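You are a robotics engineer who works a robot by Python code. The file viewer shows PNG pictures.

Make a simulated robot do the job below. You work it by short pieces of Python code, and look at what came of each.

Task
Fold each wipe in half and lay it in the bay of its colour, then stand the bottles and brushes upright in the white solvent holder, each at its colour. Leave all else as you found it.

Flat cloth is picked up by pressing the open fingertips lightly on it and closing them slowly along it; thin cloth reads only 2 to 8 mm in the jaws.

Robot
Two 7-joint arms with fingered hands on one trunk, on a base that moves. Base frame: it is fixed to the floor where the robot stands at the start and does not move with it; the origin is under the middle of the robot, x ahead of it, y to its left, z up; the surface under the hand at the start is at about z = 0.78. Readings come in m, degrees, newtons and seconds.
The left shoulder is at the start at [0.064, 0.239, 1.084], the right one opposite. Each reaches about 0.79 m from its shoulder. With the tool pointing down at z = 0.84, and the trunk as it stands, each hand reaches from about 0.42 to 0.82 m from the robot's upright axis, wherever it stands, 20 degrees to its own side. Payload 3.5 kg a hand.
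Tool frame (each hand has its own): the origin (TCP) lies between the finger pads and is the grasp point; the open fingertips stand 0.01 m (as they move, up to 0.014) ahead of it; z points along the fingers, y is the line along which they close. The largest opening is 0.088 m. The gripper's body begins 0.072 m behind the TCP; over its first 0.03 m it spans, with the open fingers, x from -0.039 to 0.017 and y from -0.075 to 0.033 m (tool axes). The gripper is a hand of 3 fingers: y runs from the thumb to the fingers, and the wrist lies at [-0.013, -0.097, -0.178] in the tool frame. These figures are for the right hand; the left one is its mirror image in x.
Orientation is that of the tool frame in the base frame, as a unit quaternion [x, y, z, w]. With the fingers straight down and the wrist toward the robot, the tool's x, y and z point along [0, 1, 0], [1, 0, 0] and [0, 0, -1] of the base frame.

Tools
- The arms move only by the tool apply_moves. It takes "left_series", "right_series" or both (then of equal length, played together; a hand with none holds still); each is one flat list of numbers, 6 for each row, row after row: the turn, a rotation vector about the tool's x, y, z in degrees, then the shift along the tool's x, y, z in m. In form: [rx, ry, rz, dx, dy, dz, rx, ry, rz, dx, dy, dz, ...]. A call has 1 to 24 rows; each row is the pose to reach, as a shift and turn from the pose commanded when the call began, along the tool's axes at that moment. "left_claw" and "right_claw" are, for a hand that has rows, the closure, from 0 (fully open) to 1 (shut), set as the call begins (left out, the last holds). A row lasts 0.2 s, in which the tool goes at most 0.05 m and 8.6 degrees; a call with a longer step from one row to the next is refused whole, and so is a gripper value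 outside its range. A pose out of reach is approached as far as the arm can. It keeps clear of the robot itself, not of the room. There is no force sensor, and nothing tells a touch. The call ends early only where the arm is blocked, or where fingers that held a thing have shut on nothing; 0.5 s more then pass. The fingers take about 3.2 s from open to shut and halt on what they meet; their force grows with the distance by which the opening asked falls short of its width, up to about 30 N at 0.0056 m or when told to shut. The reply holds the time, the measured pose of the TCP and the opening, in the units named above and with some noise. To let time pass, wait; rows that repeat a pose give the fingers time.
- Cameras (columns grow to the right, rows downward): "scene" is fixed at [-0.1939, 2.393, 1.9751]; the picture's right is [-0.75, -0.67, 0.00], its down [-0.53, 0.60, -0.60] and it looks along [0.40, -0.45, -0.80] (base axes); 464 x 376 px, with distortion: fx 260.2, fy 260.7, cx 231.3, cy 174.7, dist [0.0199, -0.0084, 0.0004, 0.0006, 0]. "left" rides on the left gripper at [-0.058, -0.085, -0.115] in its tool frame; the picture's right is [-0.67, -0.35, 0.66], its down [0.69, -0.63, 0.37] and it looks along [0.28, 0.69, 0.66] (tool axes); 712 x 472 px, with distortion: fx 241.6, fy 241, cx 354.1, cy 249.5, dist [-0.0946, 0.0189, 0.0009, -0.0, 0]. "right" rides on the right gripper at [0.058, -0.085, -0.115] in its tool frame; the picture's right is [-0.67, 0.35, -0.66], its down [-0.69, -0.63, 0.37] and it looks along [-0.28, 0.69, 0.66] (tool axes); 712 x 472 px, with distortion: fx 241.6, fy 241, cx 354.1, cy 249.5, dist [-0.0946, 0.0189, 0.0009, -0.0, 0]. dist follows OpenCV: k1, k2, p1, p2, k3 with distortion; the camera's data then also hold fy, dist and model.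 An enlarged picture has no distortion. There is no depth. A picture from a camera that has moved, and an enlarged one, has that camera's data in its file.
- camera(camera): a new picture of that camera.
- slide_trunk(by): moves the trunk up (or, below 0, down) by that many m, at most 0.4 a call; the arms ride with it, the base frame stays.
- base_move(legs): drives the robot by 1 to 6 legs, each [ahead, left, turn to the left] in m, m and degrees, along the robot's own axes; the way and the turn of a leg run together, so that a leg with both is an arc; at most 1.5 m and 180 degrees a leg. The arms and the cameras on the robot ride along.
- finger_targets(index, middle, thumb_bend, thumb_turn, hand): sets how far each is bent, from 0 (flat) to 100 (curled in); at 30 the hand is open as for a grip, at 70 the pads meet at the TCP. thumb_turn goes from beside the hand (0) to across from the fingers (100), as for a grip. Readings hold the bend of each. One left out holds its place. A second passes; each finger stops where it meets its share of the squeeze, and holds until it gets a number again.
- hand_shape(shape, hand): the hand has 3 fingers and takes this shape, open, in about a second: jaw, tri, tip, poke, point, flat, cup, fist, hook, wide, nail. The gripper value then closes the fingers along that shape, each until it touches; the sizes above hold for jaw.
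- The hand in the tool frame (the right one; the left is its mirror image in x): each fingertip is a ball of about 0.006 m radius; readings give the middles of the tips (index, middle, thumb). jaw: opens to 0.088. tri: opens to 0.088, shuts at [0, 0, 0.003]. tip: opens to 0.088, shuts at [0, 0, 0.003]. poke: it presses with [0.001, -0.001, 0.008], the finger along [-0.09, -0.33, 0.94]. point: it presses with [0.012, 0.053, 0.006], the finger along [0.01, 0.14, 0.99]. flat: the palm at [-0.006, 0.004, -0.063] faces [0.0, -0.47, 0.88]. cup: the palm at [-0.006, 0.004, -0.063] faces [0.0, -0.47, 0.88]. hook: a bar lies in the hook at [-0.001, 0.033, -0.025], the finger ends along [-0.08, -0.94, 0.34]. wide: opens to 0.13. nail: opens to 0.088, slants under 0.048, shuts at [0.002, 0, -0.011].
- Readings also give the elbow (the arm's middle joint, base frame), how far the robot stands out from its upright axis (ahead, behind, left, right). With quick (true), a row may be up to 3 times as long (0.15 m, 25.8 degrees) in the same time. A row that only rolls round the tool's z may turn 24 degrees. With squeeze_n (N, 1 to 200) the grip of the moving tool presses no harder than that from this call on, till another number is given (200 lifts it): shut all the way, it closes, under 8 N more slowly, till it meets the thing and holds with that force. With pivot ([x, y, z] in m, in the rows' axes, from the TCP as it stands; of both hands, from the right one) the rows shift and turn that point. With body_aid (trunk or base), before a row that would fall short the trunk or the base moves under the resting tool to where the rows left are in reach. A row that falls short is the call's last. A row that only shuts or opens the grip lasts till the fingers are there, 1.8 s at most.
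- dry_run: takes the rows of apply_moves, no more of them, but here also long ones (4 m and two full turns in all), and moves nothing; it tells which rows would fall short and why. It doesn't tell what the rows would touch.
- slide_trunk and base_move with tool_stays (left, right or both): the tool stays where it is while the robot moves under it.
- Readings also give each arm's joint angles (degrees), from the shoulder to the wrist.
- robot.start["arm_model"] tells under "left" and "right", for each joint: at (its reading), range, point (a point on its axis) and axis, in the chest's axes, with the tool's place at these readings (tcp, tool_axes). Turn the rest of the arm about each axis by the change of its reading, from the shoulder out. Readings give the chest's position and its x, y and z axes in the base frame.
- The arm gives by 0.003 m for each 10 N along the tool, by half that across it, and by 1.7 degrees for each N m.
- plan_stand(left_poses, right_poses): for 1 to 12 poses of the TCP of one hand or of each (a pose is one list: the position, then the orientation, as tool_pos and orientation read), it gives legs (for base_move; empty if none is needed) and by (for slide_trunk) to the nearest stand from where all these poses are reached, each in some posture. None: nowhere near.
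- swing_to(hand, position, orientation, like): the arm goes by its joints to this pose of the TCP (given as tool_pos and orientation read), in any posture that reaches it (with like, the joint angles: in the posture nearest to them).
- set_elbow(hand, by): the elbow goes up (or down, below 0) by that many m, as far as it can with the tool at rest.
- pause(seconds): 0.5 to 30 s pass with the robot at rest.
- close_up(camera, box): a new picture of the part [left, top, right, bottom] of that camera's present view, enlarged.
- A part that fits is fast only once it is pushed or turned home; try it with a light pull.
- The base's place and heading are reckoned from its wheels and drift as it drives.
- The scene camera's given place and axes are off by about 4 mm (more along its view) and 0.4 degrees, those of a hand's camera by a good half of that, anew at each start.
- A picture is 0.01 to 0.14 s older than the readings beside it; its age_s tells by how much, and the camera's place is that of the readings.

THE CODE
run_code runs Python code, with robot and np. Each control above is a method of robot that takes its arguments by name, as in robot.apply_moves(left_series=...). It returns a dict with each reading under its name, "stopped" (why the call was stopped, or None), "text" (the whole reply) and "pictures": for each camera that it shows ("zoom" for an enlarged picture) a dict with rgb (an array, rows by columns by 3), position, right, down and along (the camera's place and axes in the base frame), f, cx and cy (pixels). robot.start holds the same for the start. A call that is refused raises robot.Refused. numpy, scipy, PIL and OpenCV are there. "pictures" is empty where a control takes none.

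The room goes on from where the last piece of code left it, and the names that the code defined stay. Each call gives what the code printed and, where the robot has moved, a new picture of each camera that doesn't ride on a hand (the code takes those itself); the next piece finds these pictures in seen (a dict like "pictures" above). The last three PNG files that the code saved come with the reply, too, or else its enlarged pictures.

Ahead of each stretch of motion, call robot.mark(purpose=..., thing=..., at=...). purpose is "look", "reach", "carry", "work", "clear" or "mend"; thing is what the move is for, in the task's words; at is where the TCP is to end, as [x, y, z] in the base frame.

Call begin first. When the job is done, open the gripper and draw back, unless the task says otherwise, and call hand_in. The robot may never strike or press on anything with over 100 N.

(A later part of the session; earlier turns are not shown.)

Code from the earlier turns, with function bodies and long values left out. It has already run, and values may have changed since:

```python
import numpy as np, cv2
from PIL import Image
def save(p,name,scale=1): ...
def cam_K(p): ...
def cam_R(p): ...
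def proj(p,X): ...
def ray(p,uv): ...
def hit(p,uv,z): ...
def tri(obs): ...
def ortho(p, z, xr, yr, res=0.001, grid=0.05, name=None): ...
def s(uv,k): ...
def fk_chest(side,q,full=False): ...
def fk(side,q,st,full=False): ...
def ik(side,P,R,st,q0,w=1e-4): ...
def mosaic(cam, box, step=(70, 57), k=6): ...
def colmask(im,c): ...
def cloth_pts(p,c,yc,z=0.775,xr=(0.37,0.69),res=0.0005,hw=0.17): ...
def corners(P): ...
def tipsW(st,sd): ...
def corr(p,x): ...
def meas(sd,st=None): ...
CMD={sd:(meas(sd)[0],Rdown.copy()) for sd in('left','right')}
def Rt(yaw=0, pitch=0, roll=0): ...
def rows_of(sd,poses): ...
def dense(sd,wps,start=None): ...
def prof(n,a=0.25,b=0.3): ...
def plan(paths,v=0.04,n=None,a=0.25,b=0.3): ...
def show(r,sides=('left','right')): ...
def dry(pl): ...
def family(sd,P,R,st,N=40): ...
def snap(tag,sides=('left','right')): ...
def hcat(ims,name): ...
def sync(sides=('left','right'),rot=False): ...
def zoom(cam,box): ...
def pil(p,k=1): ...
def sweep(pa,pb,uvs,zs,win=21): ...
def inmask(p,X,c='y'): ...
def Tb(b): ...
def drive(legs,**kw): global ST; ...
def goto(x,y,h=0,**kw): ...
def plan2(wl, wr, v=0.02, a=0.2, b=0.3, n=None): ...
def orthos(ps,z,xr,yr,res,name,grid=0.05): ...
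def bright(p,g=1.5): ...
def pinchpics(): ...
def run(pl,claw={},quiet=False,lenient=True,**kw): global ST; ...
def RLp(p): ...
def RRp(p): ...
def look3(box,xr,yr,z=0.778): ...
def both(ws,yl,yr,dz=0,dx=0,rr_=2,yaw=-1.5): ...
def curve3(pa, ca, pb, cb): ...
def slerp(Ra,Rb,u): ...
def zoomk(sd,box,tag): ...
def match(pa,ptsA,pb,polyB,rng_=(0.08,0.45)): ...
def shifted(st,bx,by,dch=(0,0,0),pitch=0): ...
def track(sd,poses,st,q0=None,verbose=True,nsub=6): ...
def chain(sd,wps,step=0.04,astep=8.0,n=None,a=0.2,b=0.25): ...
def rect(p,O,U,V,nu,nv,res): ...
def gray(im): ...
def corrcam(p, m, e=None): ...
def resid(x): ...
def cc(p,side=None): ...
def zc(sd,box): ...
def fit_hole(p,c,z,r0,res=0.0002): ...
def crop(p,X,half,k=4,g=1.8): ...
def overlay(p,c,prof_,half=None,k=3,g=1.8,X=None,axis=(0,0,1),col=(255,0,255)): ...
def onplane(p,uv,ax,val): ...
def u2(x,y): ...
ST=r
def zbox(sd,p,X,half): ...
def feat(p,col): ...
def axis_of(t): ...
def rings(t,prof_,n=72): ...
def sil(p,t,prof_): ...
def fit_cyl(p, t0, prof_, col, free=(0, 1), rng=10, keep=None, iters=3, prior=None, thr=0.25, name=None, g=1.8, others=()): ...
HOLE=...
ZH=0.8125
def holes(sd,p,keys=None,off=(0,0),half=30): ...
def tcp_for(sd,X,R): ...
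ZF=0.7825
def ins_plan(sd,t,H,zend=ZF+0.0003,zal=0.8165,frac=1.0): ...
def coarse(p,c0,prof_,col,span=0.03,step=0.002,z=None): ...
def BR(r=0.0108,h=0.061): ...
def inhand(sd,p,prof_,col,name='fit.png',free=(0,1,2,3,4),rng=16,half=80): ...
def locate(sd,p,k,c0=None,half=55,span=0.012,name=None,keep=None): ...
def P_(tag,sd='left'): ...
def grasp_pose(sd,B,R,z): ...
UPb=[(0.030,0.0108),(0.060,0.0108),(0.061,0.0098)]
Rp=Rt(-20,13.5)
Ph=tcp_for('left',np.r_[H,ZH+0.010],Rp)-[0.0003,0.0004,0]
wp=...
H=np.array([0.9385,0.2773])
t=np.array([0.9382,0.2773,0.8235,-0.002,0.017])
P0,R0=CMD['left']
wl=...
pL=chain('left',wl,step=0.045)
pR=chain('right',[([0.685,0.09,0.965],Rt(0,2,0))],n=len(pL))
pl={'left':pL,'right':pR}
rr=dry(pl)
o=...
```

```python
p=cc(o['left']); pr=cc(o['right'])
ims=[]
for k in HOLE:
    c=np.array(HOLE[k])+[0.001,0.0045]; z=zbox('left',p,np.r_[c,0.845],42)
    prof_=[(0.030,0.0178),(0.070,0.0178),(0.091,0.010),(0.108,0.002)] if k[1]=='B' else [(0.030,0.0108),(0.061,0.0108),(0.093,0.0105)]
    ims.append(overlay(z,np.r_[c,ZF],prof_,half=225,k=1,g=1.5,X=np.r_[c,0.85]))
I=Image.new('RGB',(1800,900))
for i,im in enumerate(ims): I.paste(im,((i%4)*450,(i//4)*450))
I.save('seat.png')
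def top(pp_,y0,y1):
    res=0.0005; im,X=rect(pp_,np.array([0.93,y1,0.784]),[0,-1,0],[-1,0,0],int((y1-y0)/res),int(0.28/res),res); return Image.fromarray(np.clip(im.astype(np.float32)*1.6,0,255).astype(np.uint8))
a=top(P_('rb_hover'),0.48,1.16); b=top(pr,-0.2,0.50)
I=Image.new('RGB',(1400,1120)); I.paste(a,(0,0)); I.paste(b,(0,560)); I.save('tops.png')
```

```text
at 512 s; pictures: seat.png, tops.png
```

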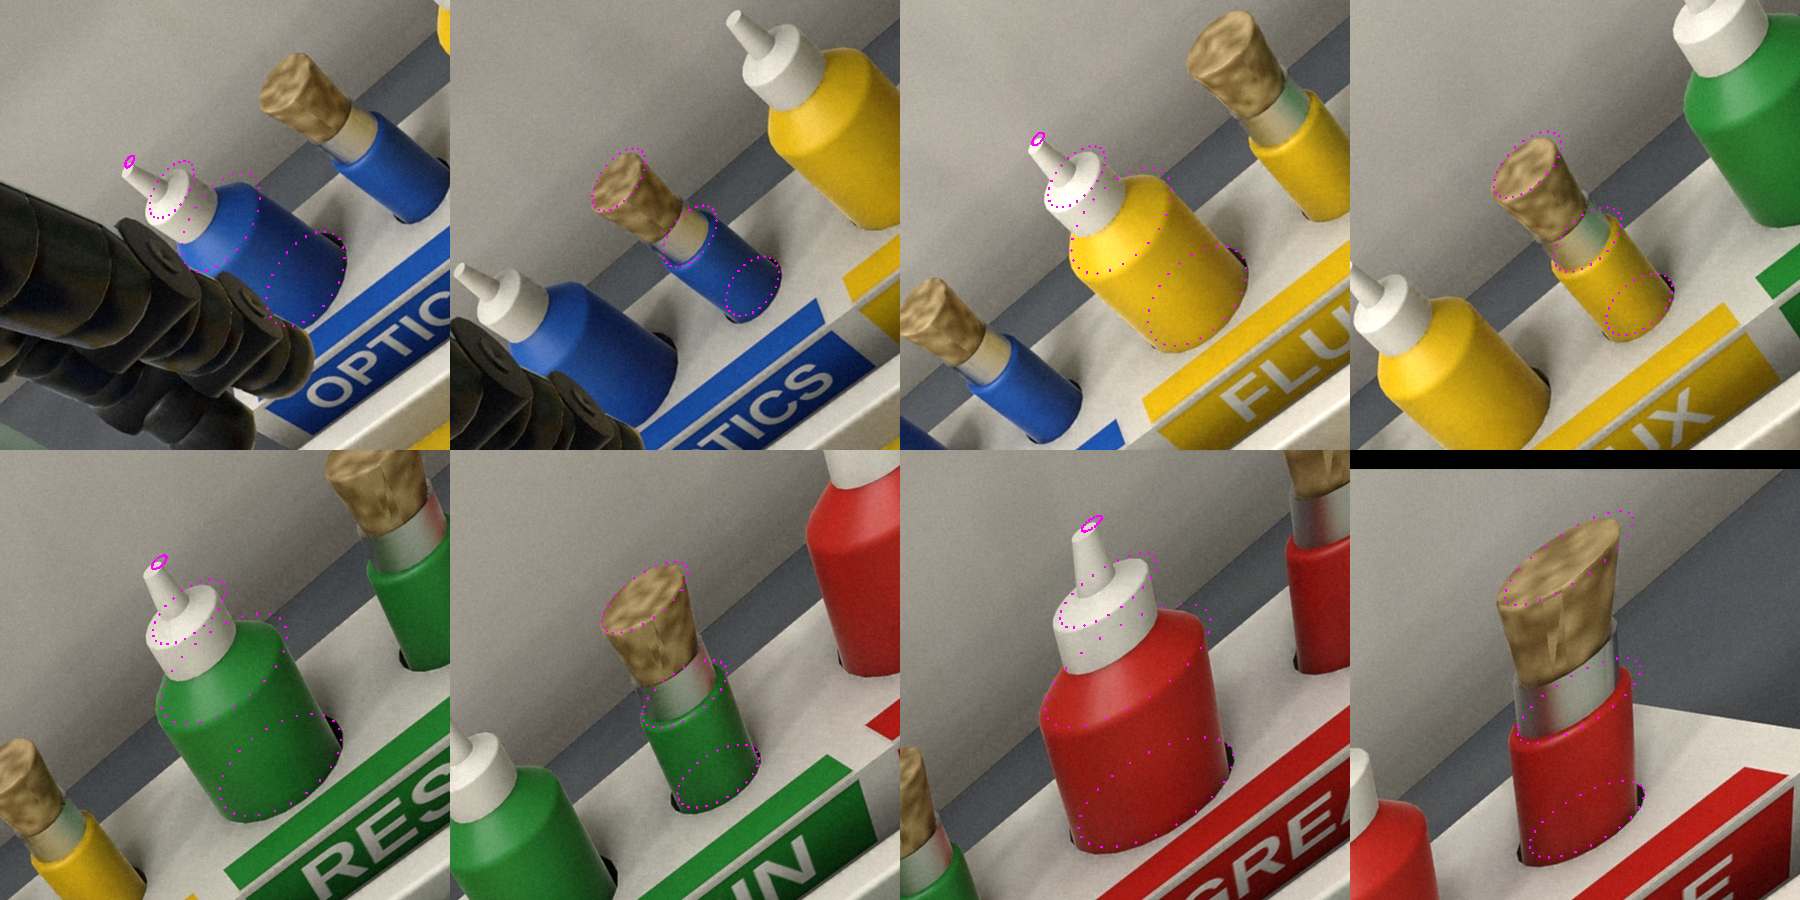

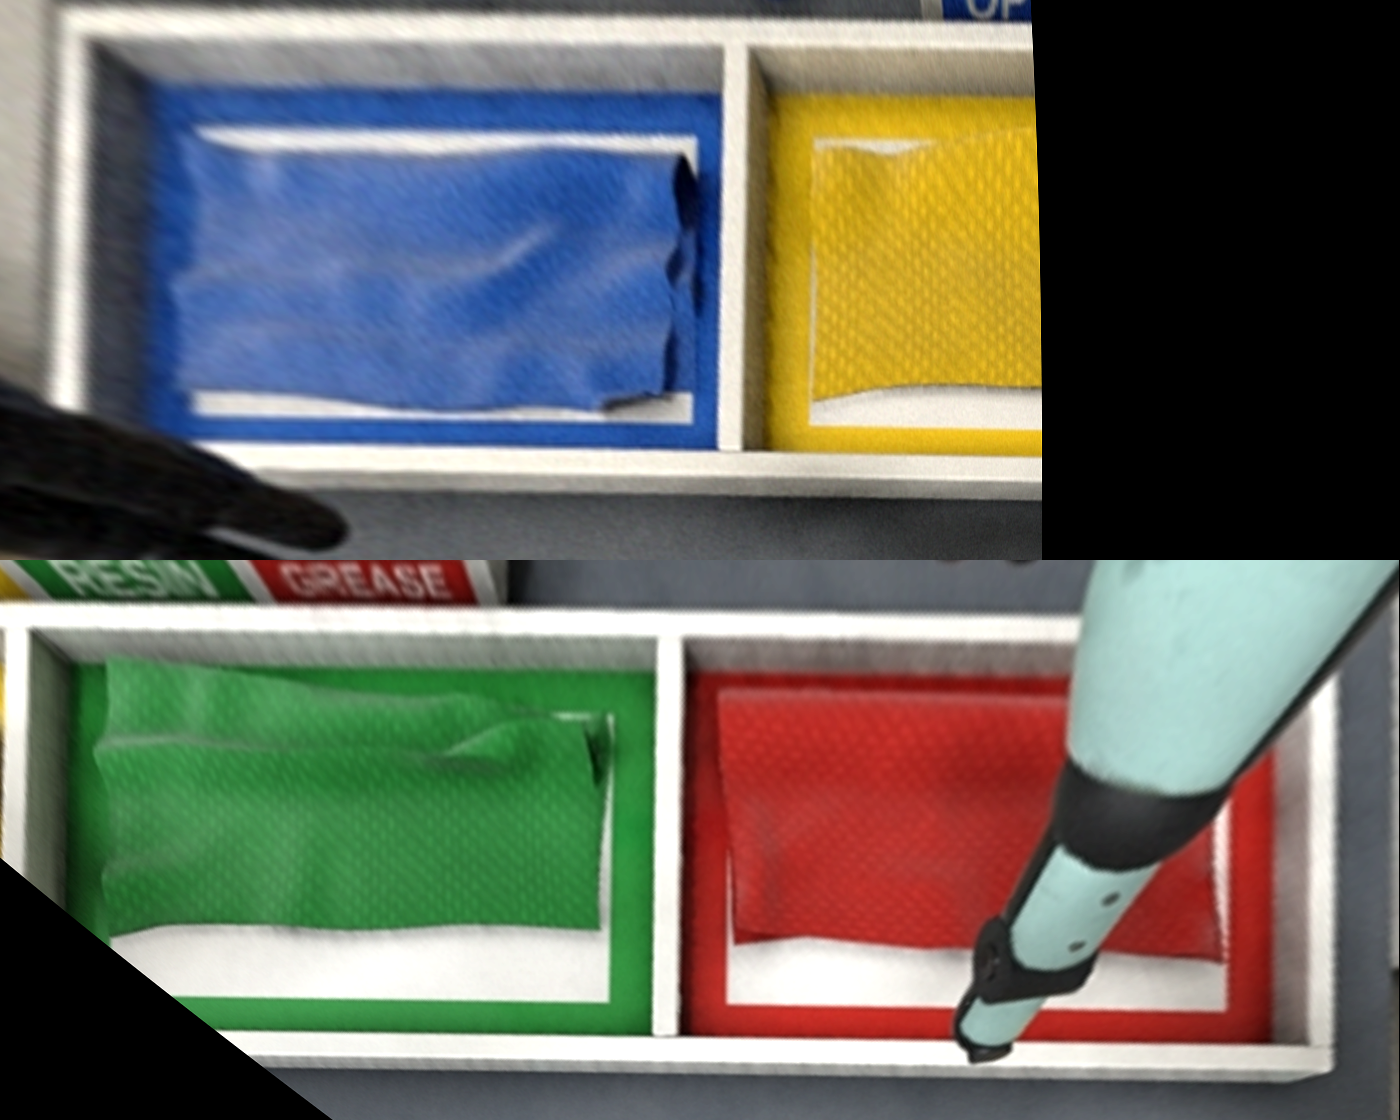

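Request:
hand_in()

```text
Handed in.
```

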